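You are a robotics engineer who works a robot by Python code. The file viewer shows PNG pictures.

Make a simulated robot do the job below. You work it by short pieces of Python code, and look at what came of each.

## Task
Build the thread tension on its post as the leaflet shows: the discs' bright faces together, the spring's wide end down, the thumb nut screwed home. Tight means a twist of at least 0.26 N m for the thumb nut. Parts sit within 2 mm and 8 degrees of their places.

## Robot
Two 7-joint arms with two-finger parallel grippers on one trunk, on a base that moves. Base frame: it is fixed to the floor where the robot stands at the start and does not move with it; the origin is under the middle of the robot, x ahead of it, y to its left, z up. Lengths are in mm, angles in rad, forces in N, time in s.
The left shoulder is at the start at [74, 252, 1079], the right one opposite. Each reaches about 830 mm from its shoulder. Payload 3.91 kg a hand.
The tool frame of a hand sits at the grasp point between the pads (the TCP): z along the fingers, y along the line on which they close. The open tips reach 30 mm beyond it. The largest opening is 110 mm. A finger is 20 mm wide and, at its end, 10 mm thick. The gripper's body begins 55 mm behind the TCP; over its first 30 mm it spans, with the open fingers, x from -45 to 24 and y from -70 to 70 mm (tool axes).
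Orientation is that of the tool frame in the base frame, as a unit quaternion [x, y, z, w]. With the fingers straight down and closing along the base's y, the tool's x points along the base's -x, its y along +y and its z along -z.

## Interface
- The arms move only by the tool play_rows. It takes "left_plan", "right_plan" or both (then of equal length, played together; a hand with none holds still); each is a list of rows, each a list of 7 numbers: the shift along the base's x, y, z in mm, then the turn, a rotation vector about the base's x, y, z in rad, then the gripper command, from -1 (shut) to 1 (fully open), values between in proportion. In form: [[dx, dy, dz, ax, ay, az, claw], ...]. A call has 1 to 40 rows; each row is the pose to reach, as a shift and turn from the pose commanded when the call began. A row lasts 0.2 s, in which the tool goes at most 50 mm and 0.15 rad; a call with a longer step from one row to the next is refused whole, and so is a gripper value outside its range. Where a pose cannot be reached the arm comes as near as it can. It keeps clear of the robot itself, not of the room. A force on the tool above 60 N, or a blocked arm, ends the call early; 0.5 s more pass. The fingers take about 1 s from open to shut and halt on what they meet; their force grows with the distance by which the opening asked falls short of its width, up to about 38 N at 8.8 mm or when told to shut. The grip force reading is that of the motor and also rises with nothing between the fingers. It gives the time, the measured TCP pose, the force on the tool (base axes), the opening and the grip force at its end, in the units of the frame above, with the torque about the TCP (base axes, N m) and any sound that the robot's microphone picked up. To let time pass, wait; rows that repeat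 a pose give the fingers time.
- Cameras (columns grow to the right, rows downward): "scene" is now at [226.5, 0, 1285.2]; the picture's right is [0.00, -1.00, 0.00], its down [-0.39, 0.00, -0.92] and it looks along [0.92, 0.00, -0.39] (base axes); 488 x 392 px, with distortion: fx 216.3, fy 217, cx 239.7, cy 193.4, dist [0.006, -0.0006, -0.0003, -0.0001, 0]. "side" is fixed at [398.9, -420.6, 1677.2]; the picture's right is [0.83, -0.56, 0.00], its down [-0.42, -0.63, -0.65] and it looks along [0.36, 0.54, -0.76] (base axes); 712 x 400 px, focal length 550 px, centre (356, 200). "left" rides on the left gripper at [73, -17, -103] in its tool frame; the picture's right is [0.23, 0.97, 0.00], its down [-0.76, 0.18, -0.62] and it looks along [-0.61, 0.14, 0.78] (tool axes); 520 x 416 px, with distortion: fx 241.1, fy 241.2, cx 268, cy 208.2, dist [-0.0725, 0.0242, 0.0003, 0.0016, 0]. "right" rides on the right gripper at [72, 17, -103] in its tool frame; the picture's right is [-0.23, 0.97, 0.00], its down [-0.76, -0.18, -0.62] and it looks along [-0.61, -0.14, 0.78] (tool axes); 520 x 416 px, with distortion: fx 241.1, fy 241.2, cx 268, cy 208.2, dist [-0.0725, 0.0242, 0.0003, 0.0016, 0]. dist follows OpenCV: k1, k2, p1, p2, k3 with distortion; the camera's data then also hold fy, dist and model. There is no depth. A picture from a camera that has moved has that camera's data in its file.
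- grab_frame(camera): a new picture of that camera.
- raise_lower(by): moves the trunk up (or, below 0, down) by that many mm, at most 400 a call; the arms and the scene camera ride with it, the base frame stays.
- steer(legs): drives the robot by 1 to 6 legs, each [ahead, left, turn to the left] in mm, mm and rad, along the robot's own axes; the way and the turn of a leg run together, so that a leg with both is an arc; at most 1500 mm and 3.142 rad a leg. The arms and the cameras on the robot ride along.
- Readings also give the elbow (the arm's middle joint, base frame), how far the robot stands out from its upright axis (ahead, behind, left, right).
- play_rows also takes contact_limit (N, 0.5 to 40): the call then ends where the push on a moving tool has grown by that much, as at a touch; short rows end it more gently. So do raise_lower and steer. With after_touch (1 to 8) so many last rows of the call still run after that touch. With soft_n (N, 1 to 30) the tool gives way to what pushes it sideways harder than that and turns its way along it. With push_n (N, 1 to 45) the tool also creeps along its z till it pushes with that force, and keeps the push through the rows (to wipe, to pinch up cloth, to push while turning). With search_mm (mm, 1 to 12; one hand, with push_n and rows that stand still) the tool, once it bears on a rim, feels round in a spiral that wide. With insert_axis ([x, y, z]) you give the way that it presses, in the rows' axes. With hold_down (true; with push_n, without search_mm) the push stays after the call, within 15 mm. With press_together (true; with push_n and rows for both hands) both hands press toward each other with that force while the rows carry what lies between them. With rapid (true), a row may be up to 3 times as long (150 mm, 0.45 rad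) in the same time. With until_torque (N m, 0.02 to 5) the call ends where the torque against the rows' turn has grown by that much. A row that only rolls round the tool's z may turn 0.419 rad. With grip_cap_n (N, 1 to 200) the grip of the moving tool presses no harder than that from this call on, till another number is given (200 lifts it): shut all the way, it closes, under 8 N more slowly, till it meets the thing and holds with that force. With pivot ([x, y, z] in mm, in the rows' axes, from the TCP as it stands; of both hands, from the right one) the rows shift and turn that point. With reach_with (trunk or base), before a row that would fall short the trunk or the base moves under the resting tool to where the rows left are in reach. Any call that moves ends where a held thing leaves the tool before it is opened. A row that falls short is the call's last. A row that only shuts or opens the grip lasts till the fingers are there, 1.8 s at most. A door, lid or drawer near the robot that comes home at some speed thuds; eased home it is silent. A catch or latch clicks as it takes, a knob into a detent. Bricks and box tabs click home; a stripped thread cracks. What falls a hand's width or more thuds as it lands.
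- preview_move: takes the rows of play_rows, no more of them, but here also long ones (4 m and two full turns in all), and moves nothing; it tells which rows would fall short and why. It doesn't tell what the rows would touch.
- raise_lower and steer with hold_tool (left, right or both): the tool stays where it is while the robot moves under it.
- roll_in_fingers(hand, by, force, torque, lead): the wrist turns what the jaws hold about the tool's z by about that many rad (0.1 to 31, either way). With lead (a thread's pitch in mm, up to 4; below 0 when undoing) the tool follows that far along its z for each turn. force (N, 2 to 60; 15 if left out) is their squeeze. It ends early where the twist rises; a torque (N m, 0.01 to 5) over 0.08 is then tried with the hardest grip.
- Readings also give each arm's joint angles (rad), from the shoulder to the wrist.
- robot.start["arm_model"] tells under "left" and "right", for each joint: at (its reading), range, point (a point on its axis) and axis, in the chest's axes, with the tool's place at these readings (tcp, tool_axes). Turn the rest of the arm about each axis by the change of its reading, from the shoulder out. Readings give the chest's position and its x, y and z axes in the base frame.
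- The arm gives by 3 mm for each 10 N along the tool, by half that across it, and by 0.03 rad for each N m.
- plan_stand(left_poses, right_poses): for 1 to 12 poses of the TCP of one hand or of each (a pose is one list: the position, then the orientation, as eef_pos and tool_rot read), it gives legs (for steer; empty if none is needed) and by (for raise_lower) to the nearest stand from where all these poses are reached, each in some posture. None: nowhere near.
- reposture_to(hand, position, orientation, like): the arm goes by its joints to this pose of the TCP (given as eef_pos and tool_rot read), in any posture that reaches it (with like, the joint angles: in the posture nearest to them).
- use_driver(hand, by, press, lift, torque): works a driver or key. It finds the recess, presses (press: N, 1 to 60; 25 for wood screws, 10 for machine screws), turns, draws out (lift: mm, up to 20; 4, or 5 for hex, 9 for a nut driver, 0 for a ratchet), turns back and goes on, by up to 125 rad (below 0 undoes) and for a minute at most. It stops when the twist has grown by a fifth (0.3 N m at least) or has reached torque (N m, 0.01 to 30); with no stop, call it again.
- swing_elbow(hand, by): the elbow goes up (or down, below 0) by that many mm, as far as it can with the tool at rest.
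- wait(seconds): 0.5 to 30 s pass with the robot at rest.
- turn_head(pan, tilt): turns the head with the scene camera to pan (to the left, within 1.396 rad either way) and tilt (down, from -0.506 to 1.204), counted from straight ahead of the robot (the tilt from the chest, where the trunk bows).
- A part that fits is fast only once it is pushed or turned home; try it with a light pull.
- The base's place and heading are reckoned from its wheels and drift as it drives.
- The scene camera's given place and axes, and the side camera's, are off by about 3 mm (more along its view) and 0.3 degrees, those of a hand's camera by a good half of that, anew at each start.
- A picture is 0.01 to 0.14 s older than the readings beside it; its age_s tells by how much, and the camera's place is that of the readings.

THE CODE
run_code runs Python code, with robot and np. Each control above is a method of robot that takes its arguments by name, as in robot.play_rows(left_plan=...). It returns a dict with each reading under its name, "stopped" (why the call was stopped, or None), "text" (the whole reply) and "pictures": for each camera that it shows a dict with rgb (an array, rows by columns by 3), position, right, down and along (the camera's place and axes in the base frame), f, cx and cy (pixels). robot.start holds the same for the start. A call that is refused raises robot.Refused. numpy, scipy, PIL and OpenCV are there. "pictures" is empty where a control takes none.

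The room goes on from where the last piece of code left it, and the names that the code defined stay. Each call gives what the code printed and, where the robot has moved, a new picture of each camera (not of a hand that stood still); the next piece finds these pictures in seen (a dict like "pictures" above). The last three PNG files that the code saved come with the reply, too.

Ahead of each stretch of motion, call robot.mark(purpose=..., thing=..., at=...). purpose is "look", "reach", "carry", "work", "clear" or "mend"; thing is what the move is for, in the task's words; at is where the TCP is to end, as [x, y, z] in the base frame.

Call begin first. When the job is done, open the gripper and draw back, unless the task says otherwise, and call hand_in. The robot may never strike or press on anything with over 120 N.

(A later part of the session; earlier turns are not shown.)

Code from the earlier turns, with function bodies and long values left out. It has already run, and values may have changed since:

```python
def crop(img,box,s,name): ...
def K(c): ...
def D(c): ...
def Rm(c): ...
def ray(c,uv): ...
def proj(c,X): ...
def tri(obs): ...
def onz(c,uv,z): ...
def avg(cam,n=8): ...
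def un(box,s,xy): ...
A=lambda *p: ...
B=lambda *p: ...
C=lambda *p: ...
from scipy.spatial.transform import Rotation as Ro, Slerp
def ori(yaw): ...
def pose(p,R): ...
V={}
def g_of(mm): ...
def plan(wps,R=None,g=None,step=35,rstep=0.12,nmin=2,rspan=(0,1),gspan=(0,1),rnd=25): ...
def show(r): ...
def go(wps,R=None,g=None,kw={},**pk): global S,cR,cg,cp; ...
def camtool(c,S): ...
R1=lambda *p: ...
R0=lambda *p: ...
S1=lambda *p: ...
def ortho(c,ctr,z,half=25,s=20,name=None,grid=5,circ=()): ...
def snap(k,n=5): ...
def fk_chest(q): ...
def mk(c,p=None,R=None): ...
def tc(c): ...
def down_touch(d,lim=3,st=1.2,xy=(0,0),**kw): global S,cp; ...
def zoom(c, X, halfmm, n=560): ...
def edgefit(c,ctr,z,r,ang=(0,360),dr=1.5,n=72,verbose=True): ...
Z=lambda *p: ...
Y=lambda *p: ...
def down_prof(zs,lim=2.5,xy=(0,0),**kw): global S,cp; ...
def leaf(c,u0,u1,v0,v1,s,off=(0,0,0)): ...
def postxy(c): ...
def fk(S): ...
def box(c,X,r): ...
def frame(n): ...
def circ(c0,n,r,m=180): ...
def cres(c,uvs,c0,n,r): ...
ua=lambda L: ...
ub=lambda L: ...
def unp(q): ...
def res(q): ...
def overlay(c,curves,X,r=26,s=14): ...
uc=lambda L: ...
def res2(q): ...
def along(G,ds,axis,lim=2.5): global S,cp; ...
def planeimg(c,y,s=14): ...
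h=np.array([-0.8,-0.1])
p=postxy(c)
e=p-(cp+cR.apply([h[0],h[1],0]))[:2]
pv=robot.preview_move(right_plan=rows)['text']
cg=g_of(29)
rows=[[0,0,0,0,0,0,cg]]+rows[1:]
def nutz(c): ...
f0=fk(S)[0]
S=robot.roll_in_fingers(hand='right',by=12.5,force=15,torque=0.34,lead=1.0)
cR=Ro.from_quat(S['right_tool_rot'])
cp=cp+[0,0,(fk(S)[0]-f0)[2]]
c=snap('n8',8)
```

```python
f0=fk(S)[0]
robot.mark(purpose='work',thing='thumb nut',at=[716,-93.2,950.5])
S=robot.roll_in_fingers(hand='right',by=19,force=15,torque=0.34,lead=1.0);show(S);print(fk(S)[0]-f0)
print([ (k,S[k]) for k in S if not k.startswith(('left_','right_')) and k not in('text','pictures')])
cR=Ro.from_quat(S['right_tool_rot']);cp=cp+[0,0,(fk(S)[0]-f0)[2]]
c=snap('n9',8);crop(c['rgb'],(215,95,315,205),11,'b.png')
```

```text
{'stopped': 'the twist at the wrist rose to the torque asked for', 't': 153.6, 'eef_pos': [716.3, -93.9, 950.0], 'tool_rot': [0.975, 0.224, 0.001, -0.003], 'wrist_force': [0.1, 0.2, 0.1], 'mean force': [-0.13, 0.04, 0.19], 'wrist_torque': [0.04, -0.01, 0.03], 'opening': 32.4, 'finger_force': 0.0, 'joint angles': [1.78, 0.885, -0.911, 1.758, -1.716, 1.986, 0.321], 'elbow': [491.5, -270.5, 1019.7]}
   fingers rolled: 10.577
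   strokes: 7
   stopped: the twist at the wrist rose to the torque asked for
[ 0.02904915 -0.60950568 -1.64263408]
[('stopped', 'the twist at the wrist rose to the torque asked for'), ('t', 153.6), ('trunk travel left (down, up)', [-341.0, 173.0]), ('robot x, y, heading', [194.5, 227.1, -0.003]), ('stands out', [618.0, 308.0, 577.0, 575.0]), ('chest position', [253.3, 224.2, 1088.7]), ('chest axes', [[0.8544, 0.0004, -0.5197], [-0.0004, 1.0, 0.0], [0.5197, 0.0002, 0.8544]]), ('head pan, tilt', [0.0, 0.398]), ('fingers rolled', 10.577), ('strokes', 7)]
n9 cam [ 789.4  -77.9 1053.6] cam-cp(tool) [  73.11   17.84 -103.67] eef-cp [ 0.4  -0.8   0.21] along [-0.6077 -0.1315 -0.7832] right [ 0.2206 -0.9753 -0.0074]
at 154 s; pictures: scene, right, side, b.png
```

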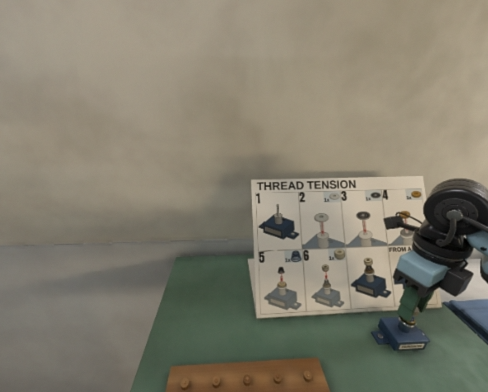

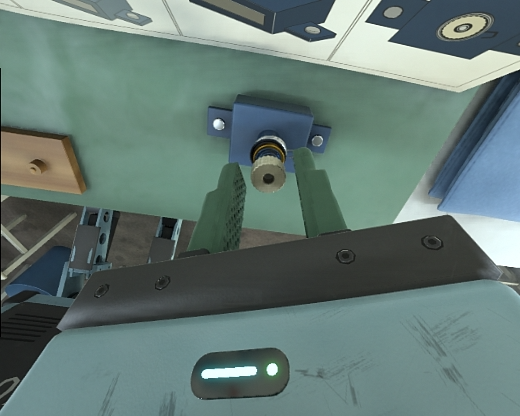

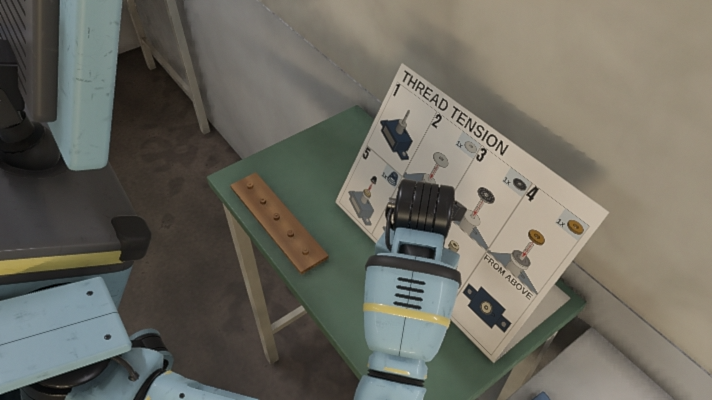

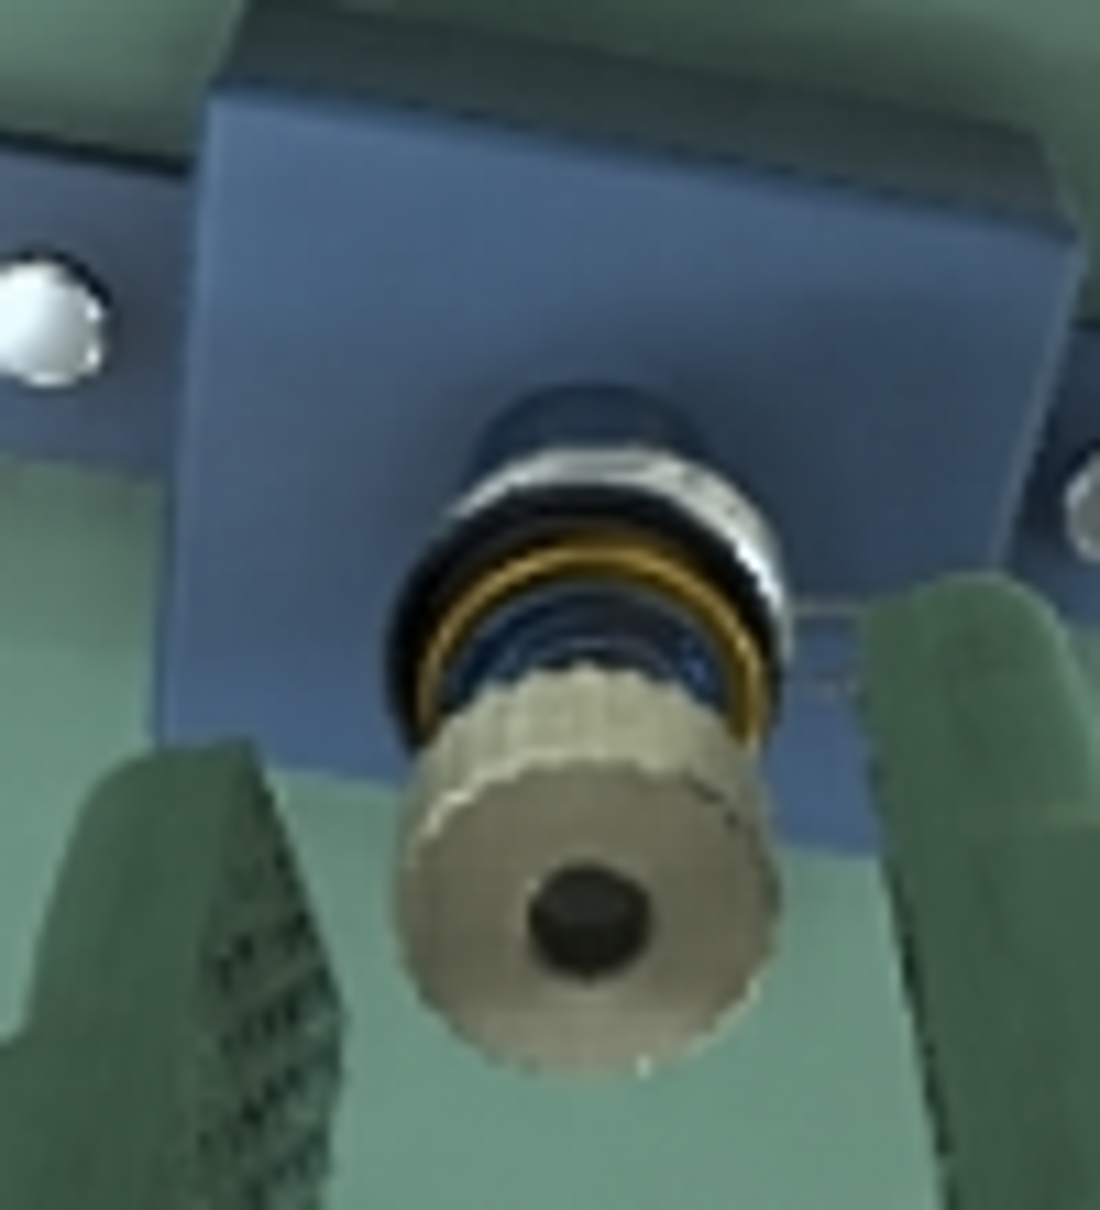

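```python
cg=g_of(S['right_opening'])
wp=[[cp[0],cp[1],995],[640,-150,1030]]
rows,_,_,_=plan(wp,g=g_of(60),step=25,rnd=18);pv=robot.preview_move(right_plan=rows)['text'];print(pv)
if 'every row' in pv:
    robot.mark(purpose='clear',thing='thumb nut',at=wp[-1])
    go(wp,g=g_of(60),step=25,rnd=18)
    c=snap('e1',8)
    a_=avg('scene',10);b_=avg('side',10)
    crop(a_['rgb'],(370,280,450,360),12,'a.png');crop(b_['rgb'],(370,270,450,350),12,'b.png')
```

```text
every row is in reach
{'stopped': None, 't': 155.6, 'eef_pos': [639.6, -150.3, 1029.7], 'tool_rot': [0.974, 0.225, -0.001, -0.002], 'wrist_force': [0.3, 0.0, 0.6], 'wrist_torque': [-0.01, 0.01, 0.03], 'opening': 60.4, 'finger_force': 0.1, 'joint angles': [2.25, 1.206, -1.283, 1.932, -1.367, 1.934, 0.316], 'elbow': [414.1, -328.2, 1106.9]}
   right joints allow a turn about the tool's z of: [2.618, -3.316]
e1 cam [ 712.3 -133.8 1133.6] cam-cp(tool) [  72.46   16.42 -103.45] eef-cp [-0.4 -0.3 -0.3] along [-0.6076 -0.137  -0.7823] right [ 0.2246 -0.9744 -0.0037]
at 156 s; pictures: scene, right, side, a.png, b.png
```

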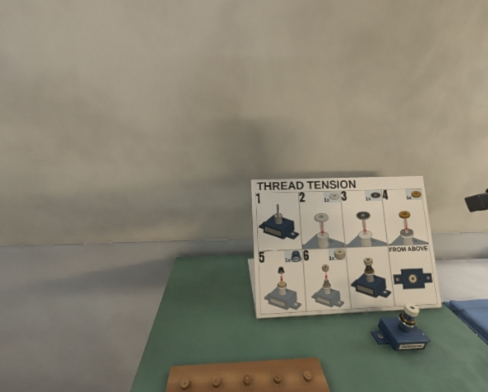

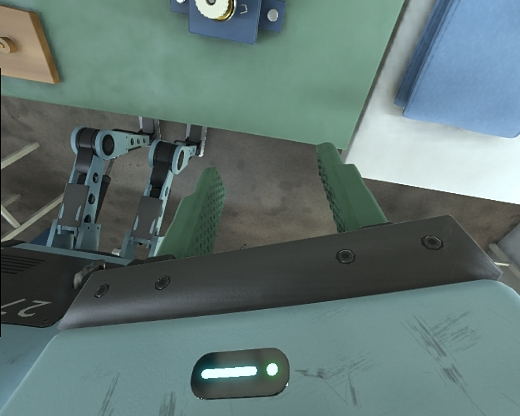

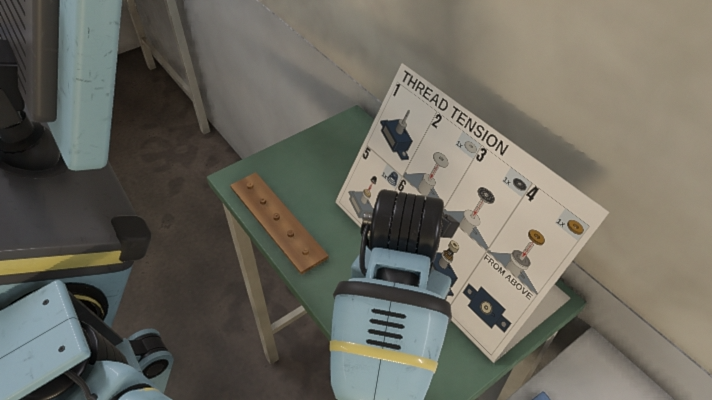

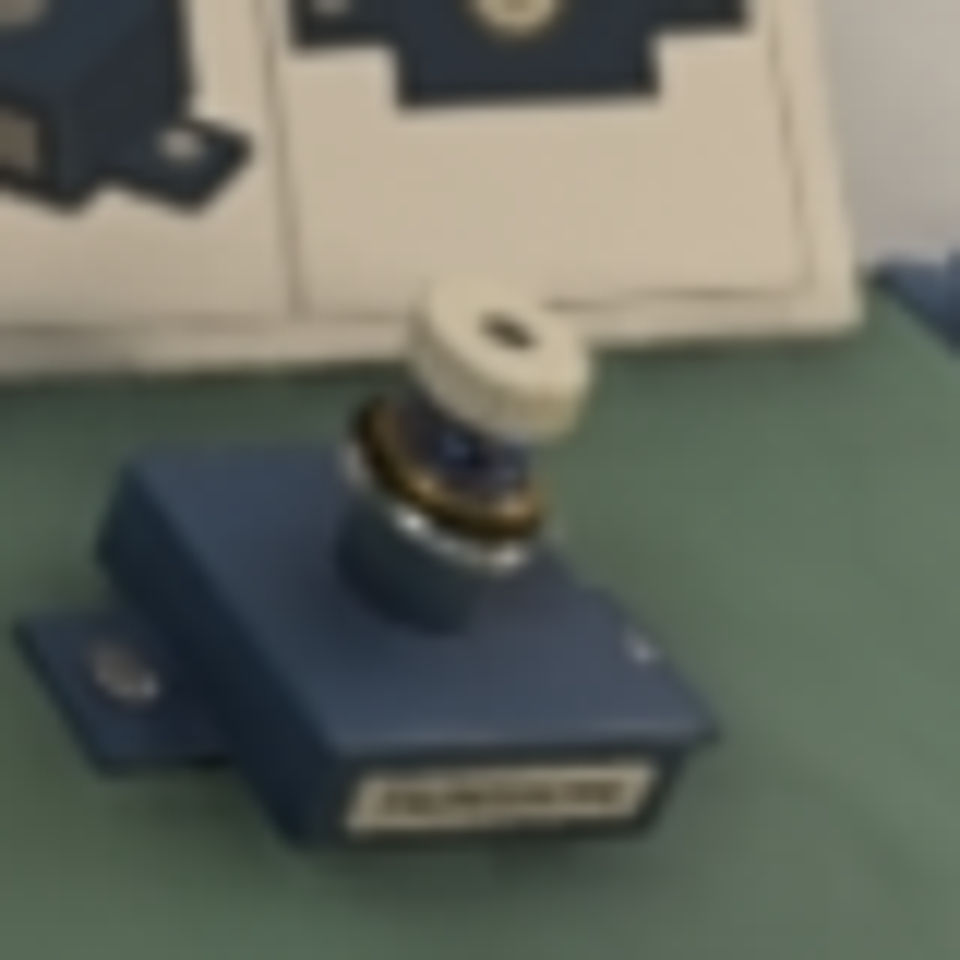

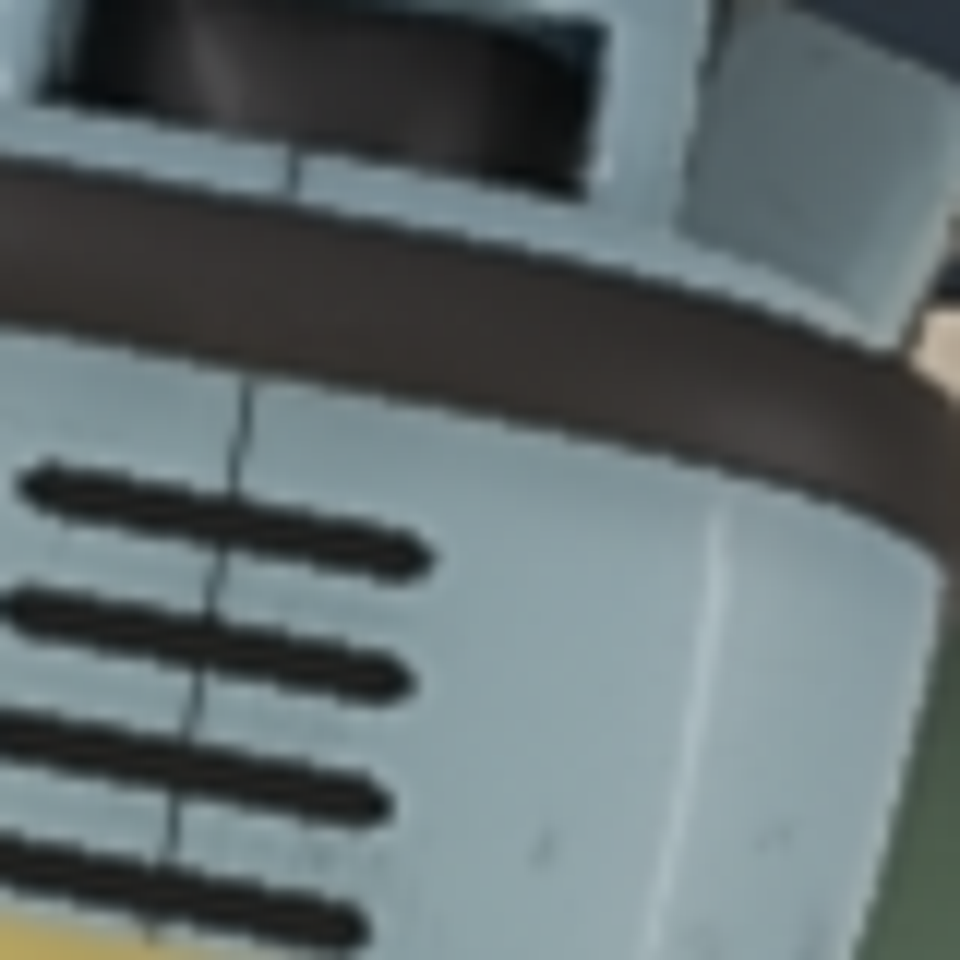

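Request:
hand_in()

```text
Handed in.
```

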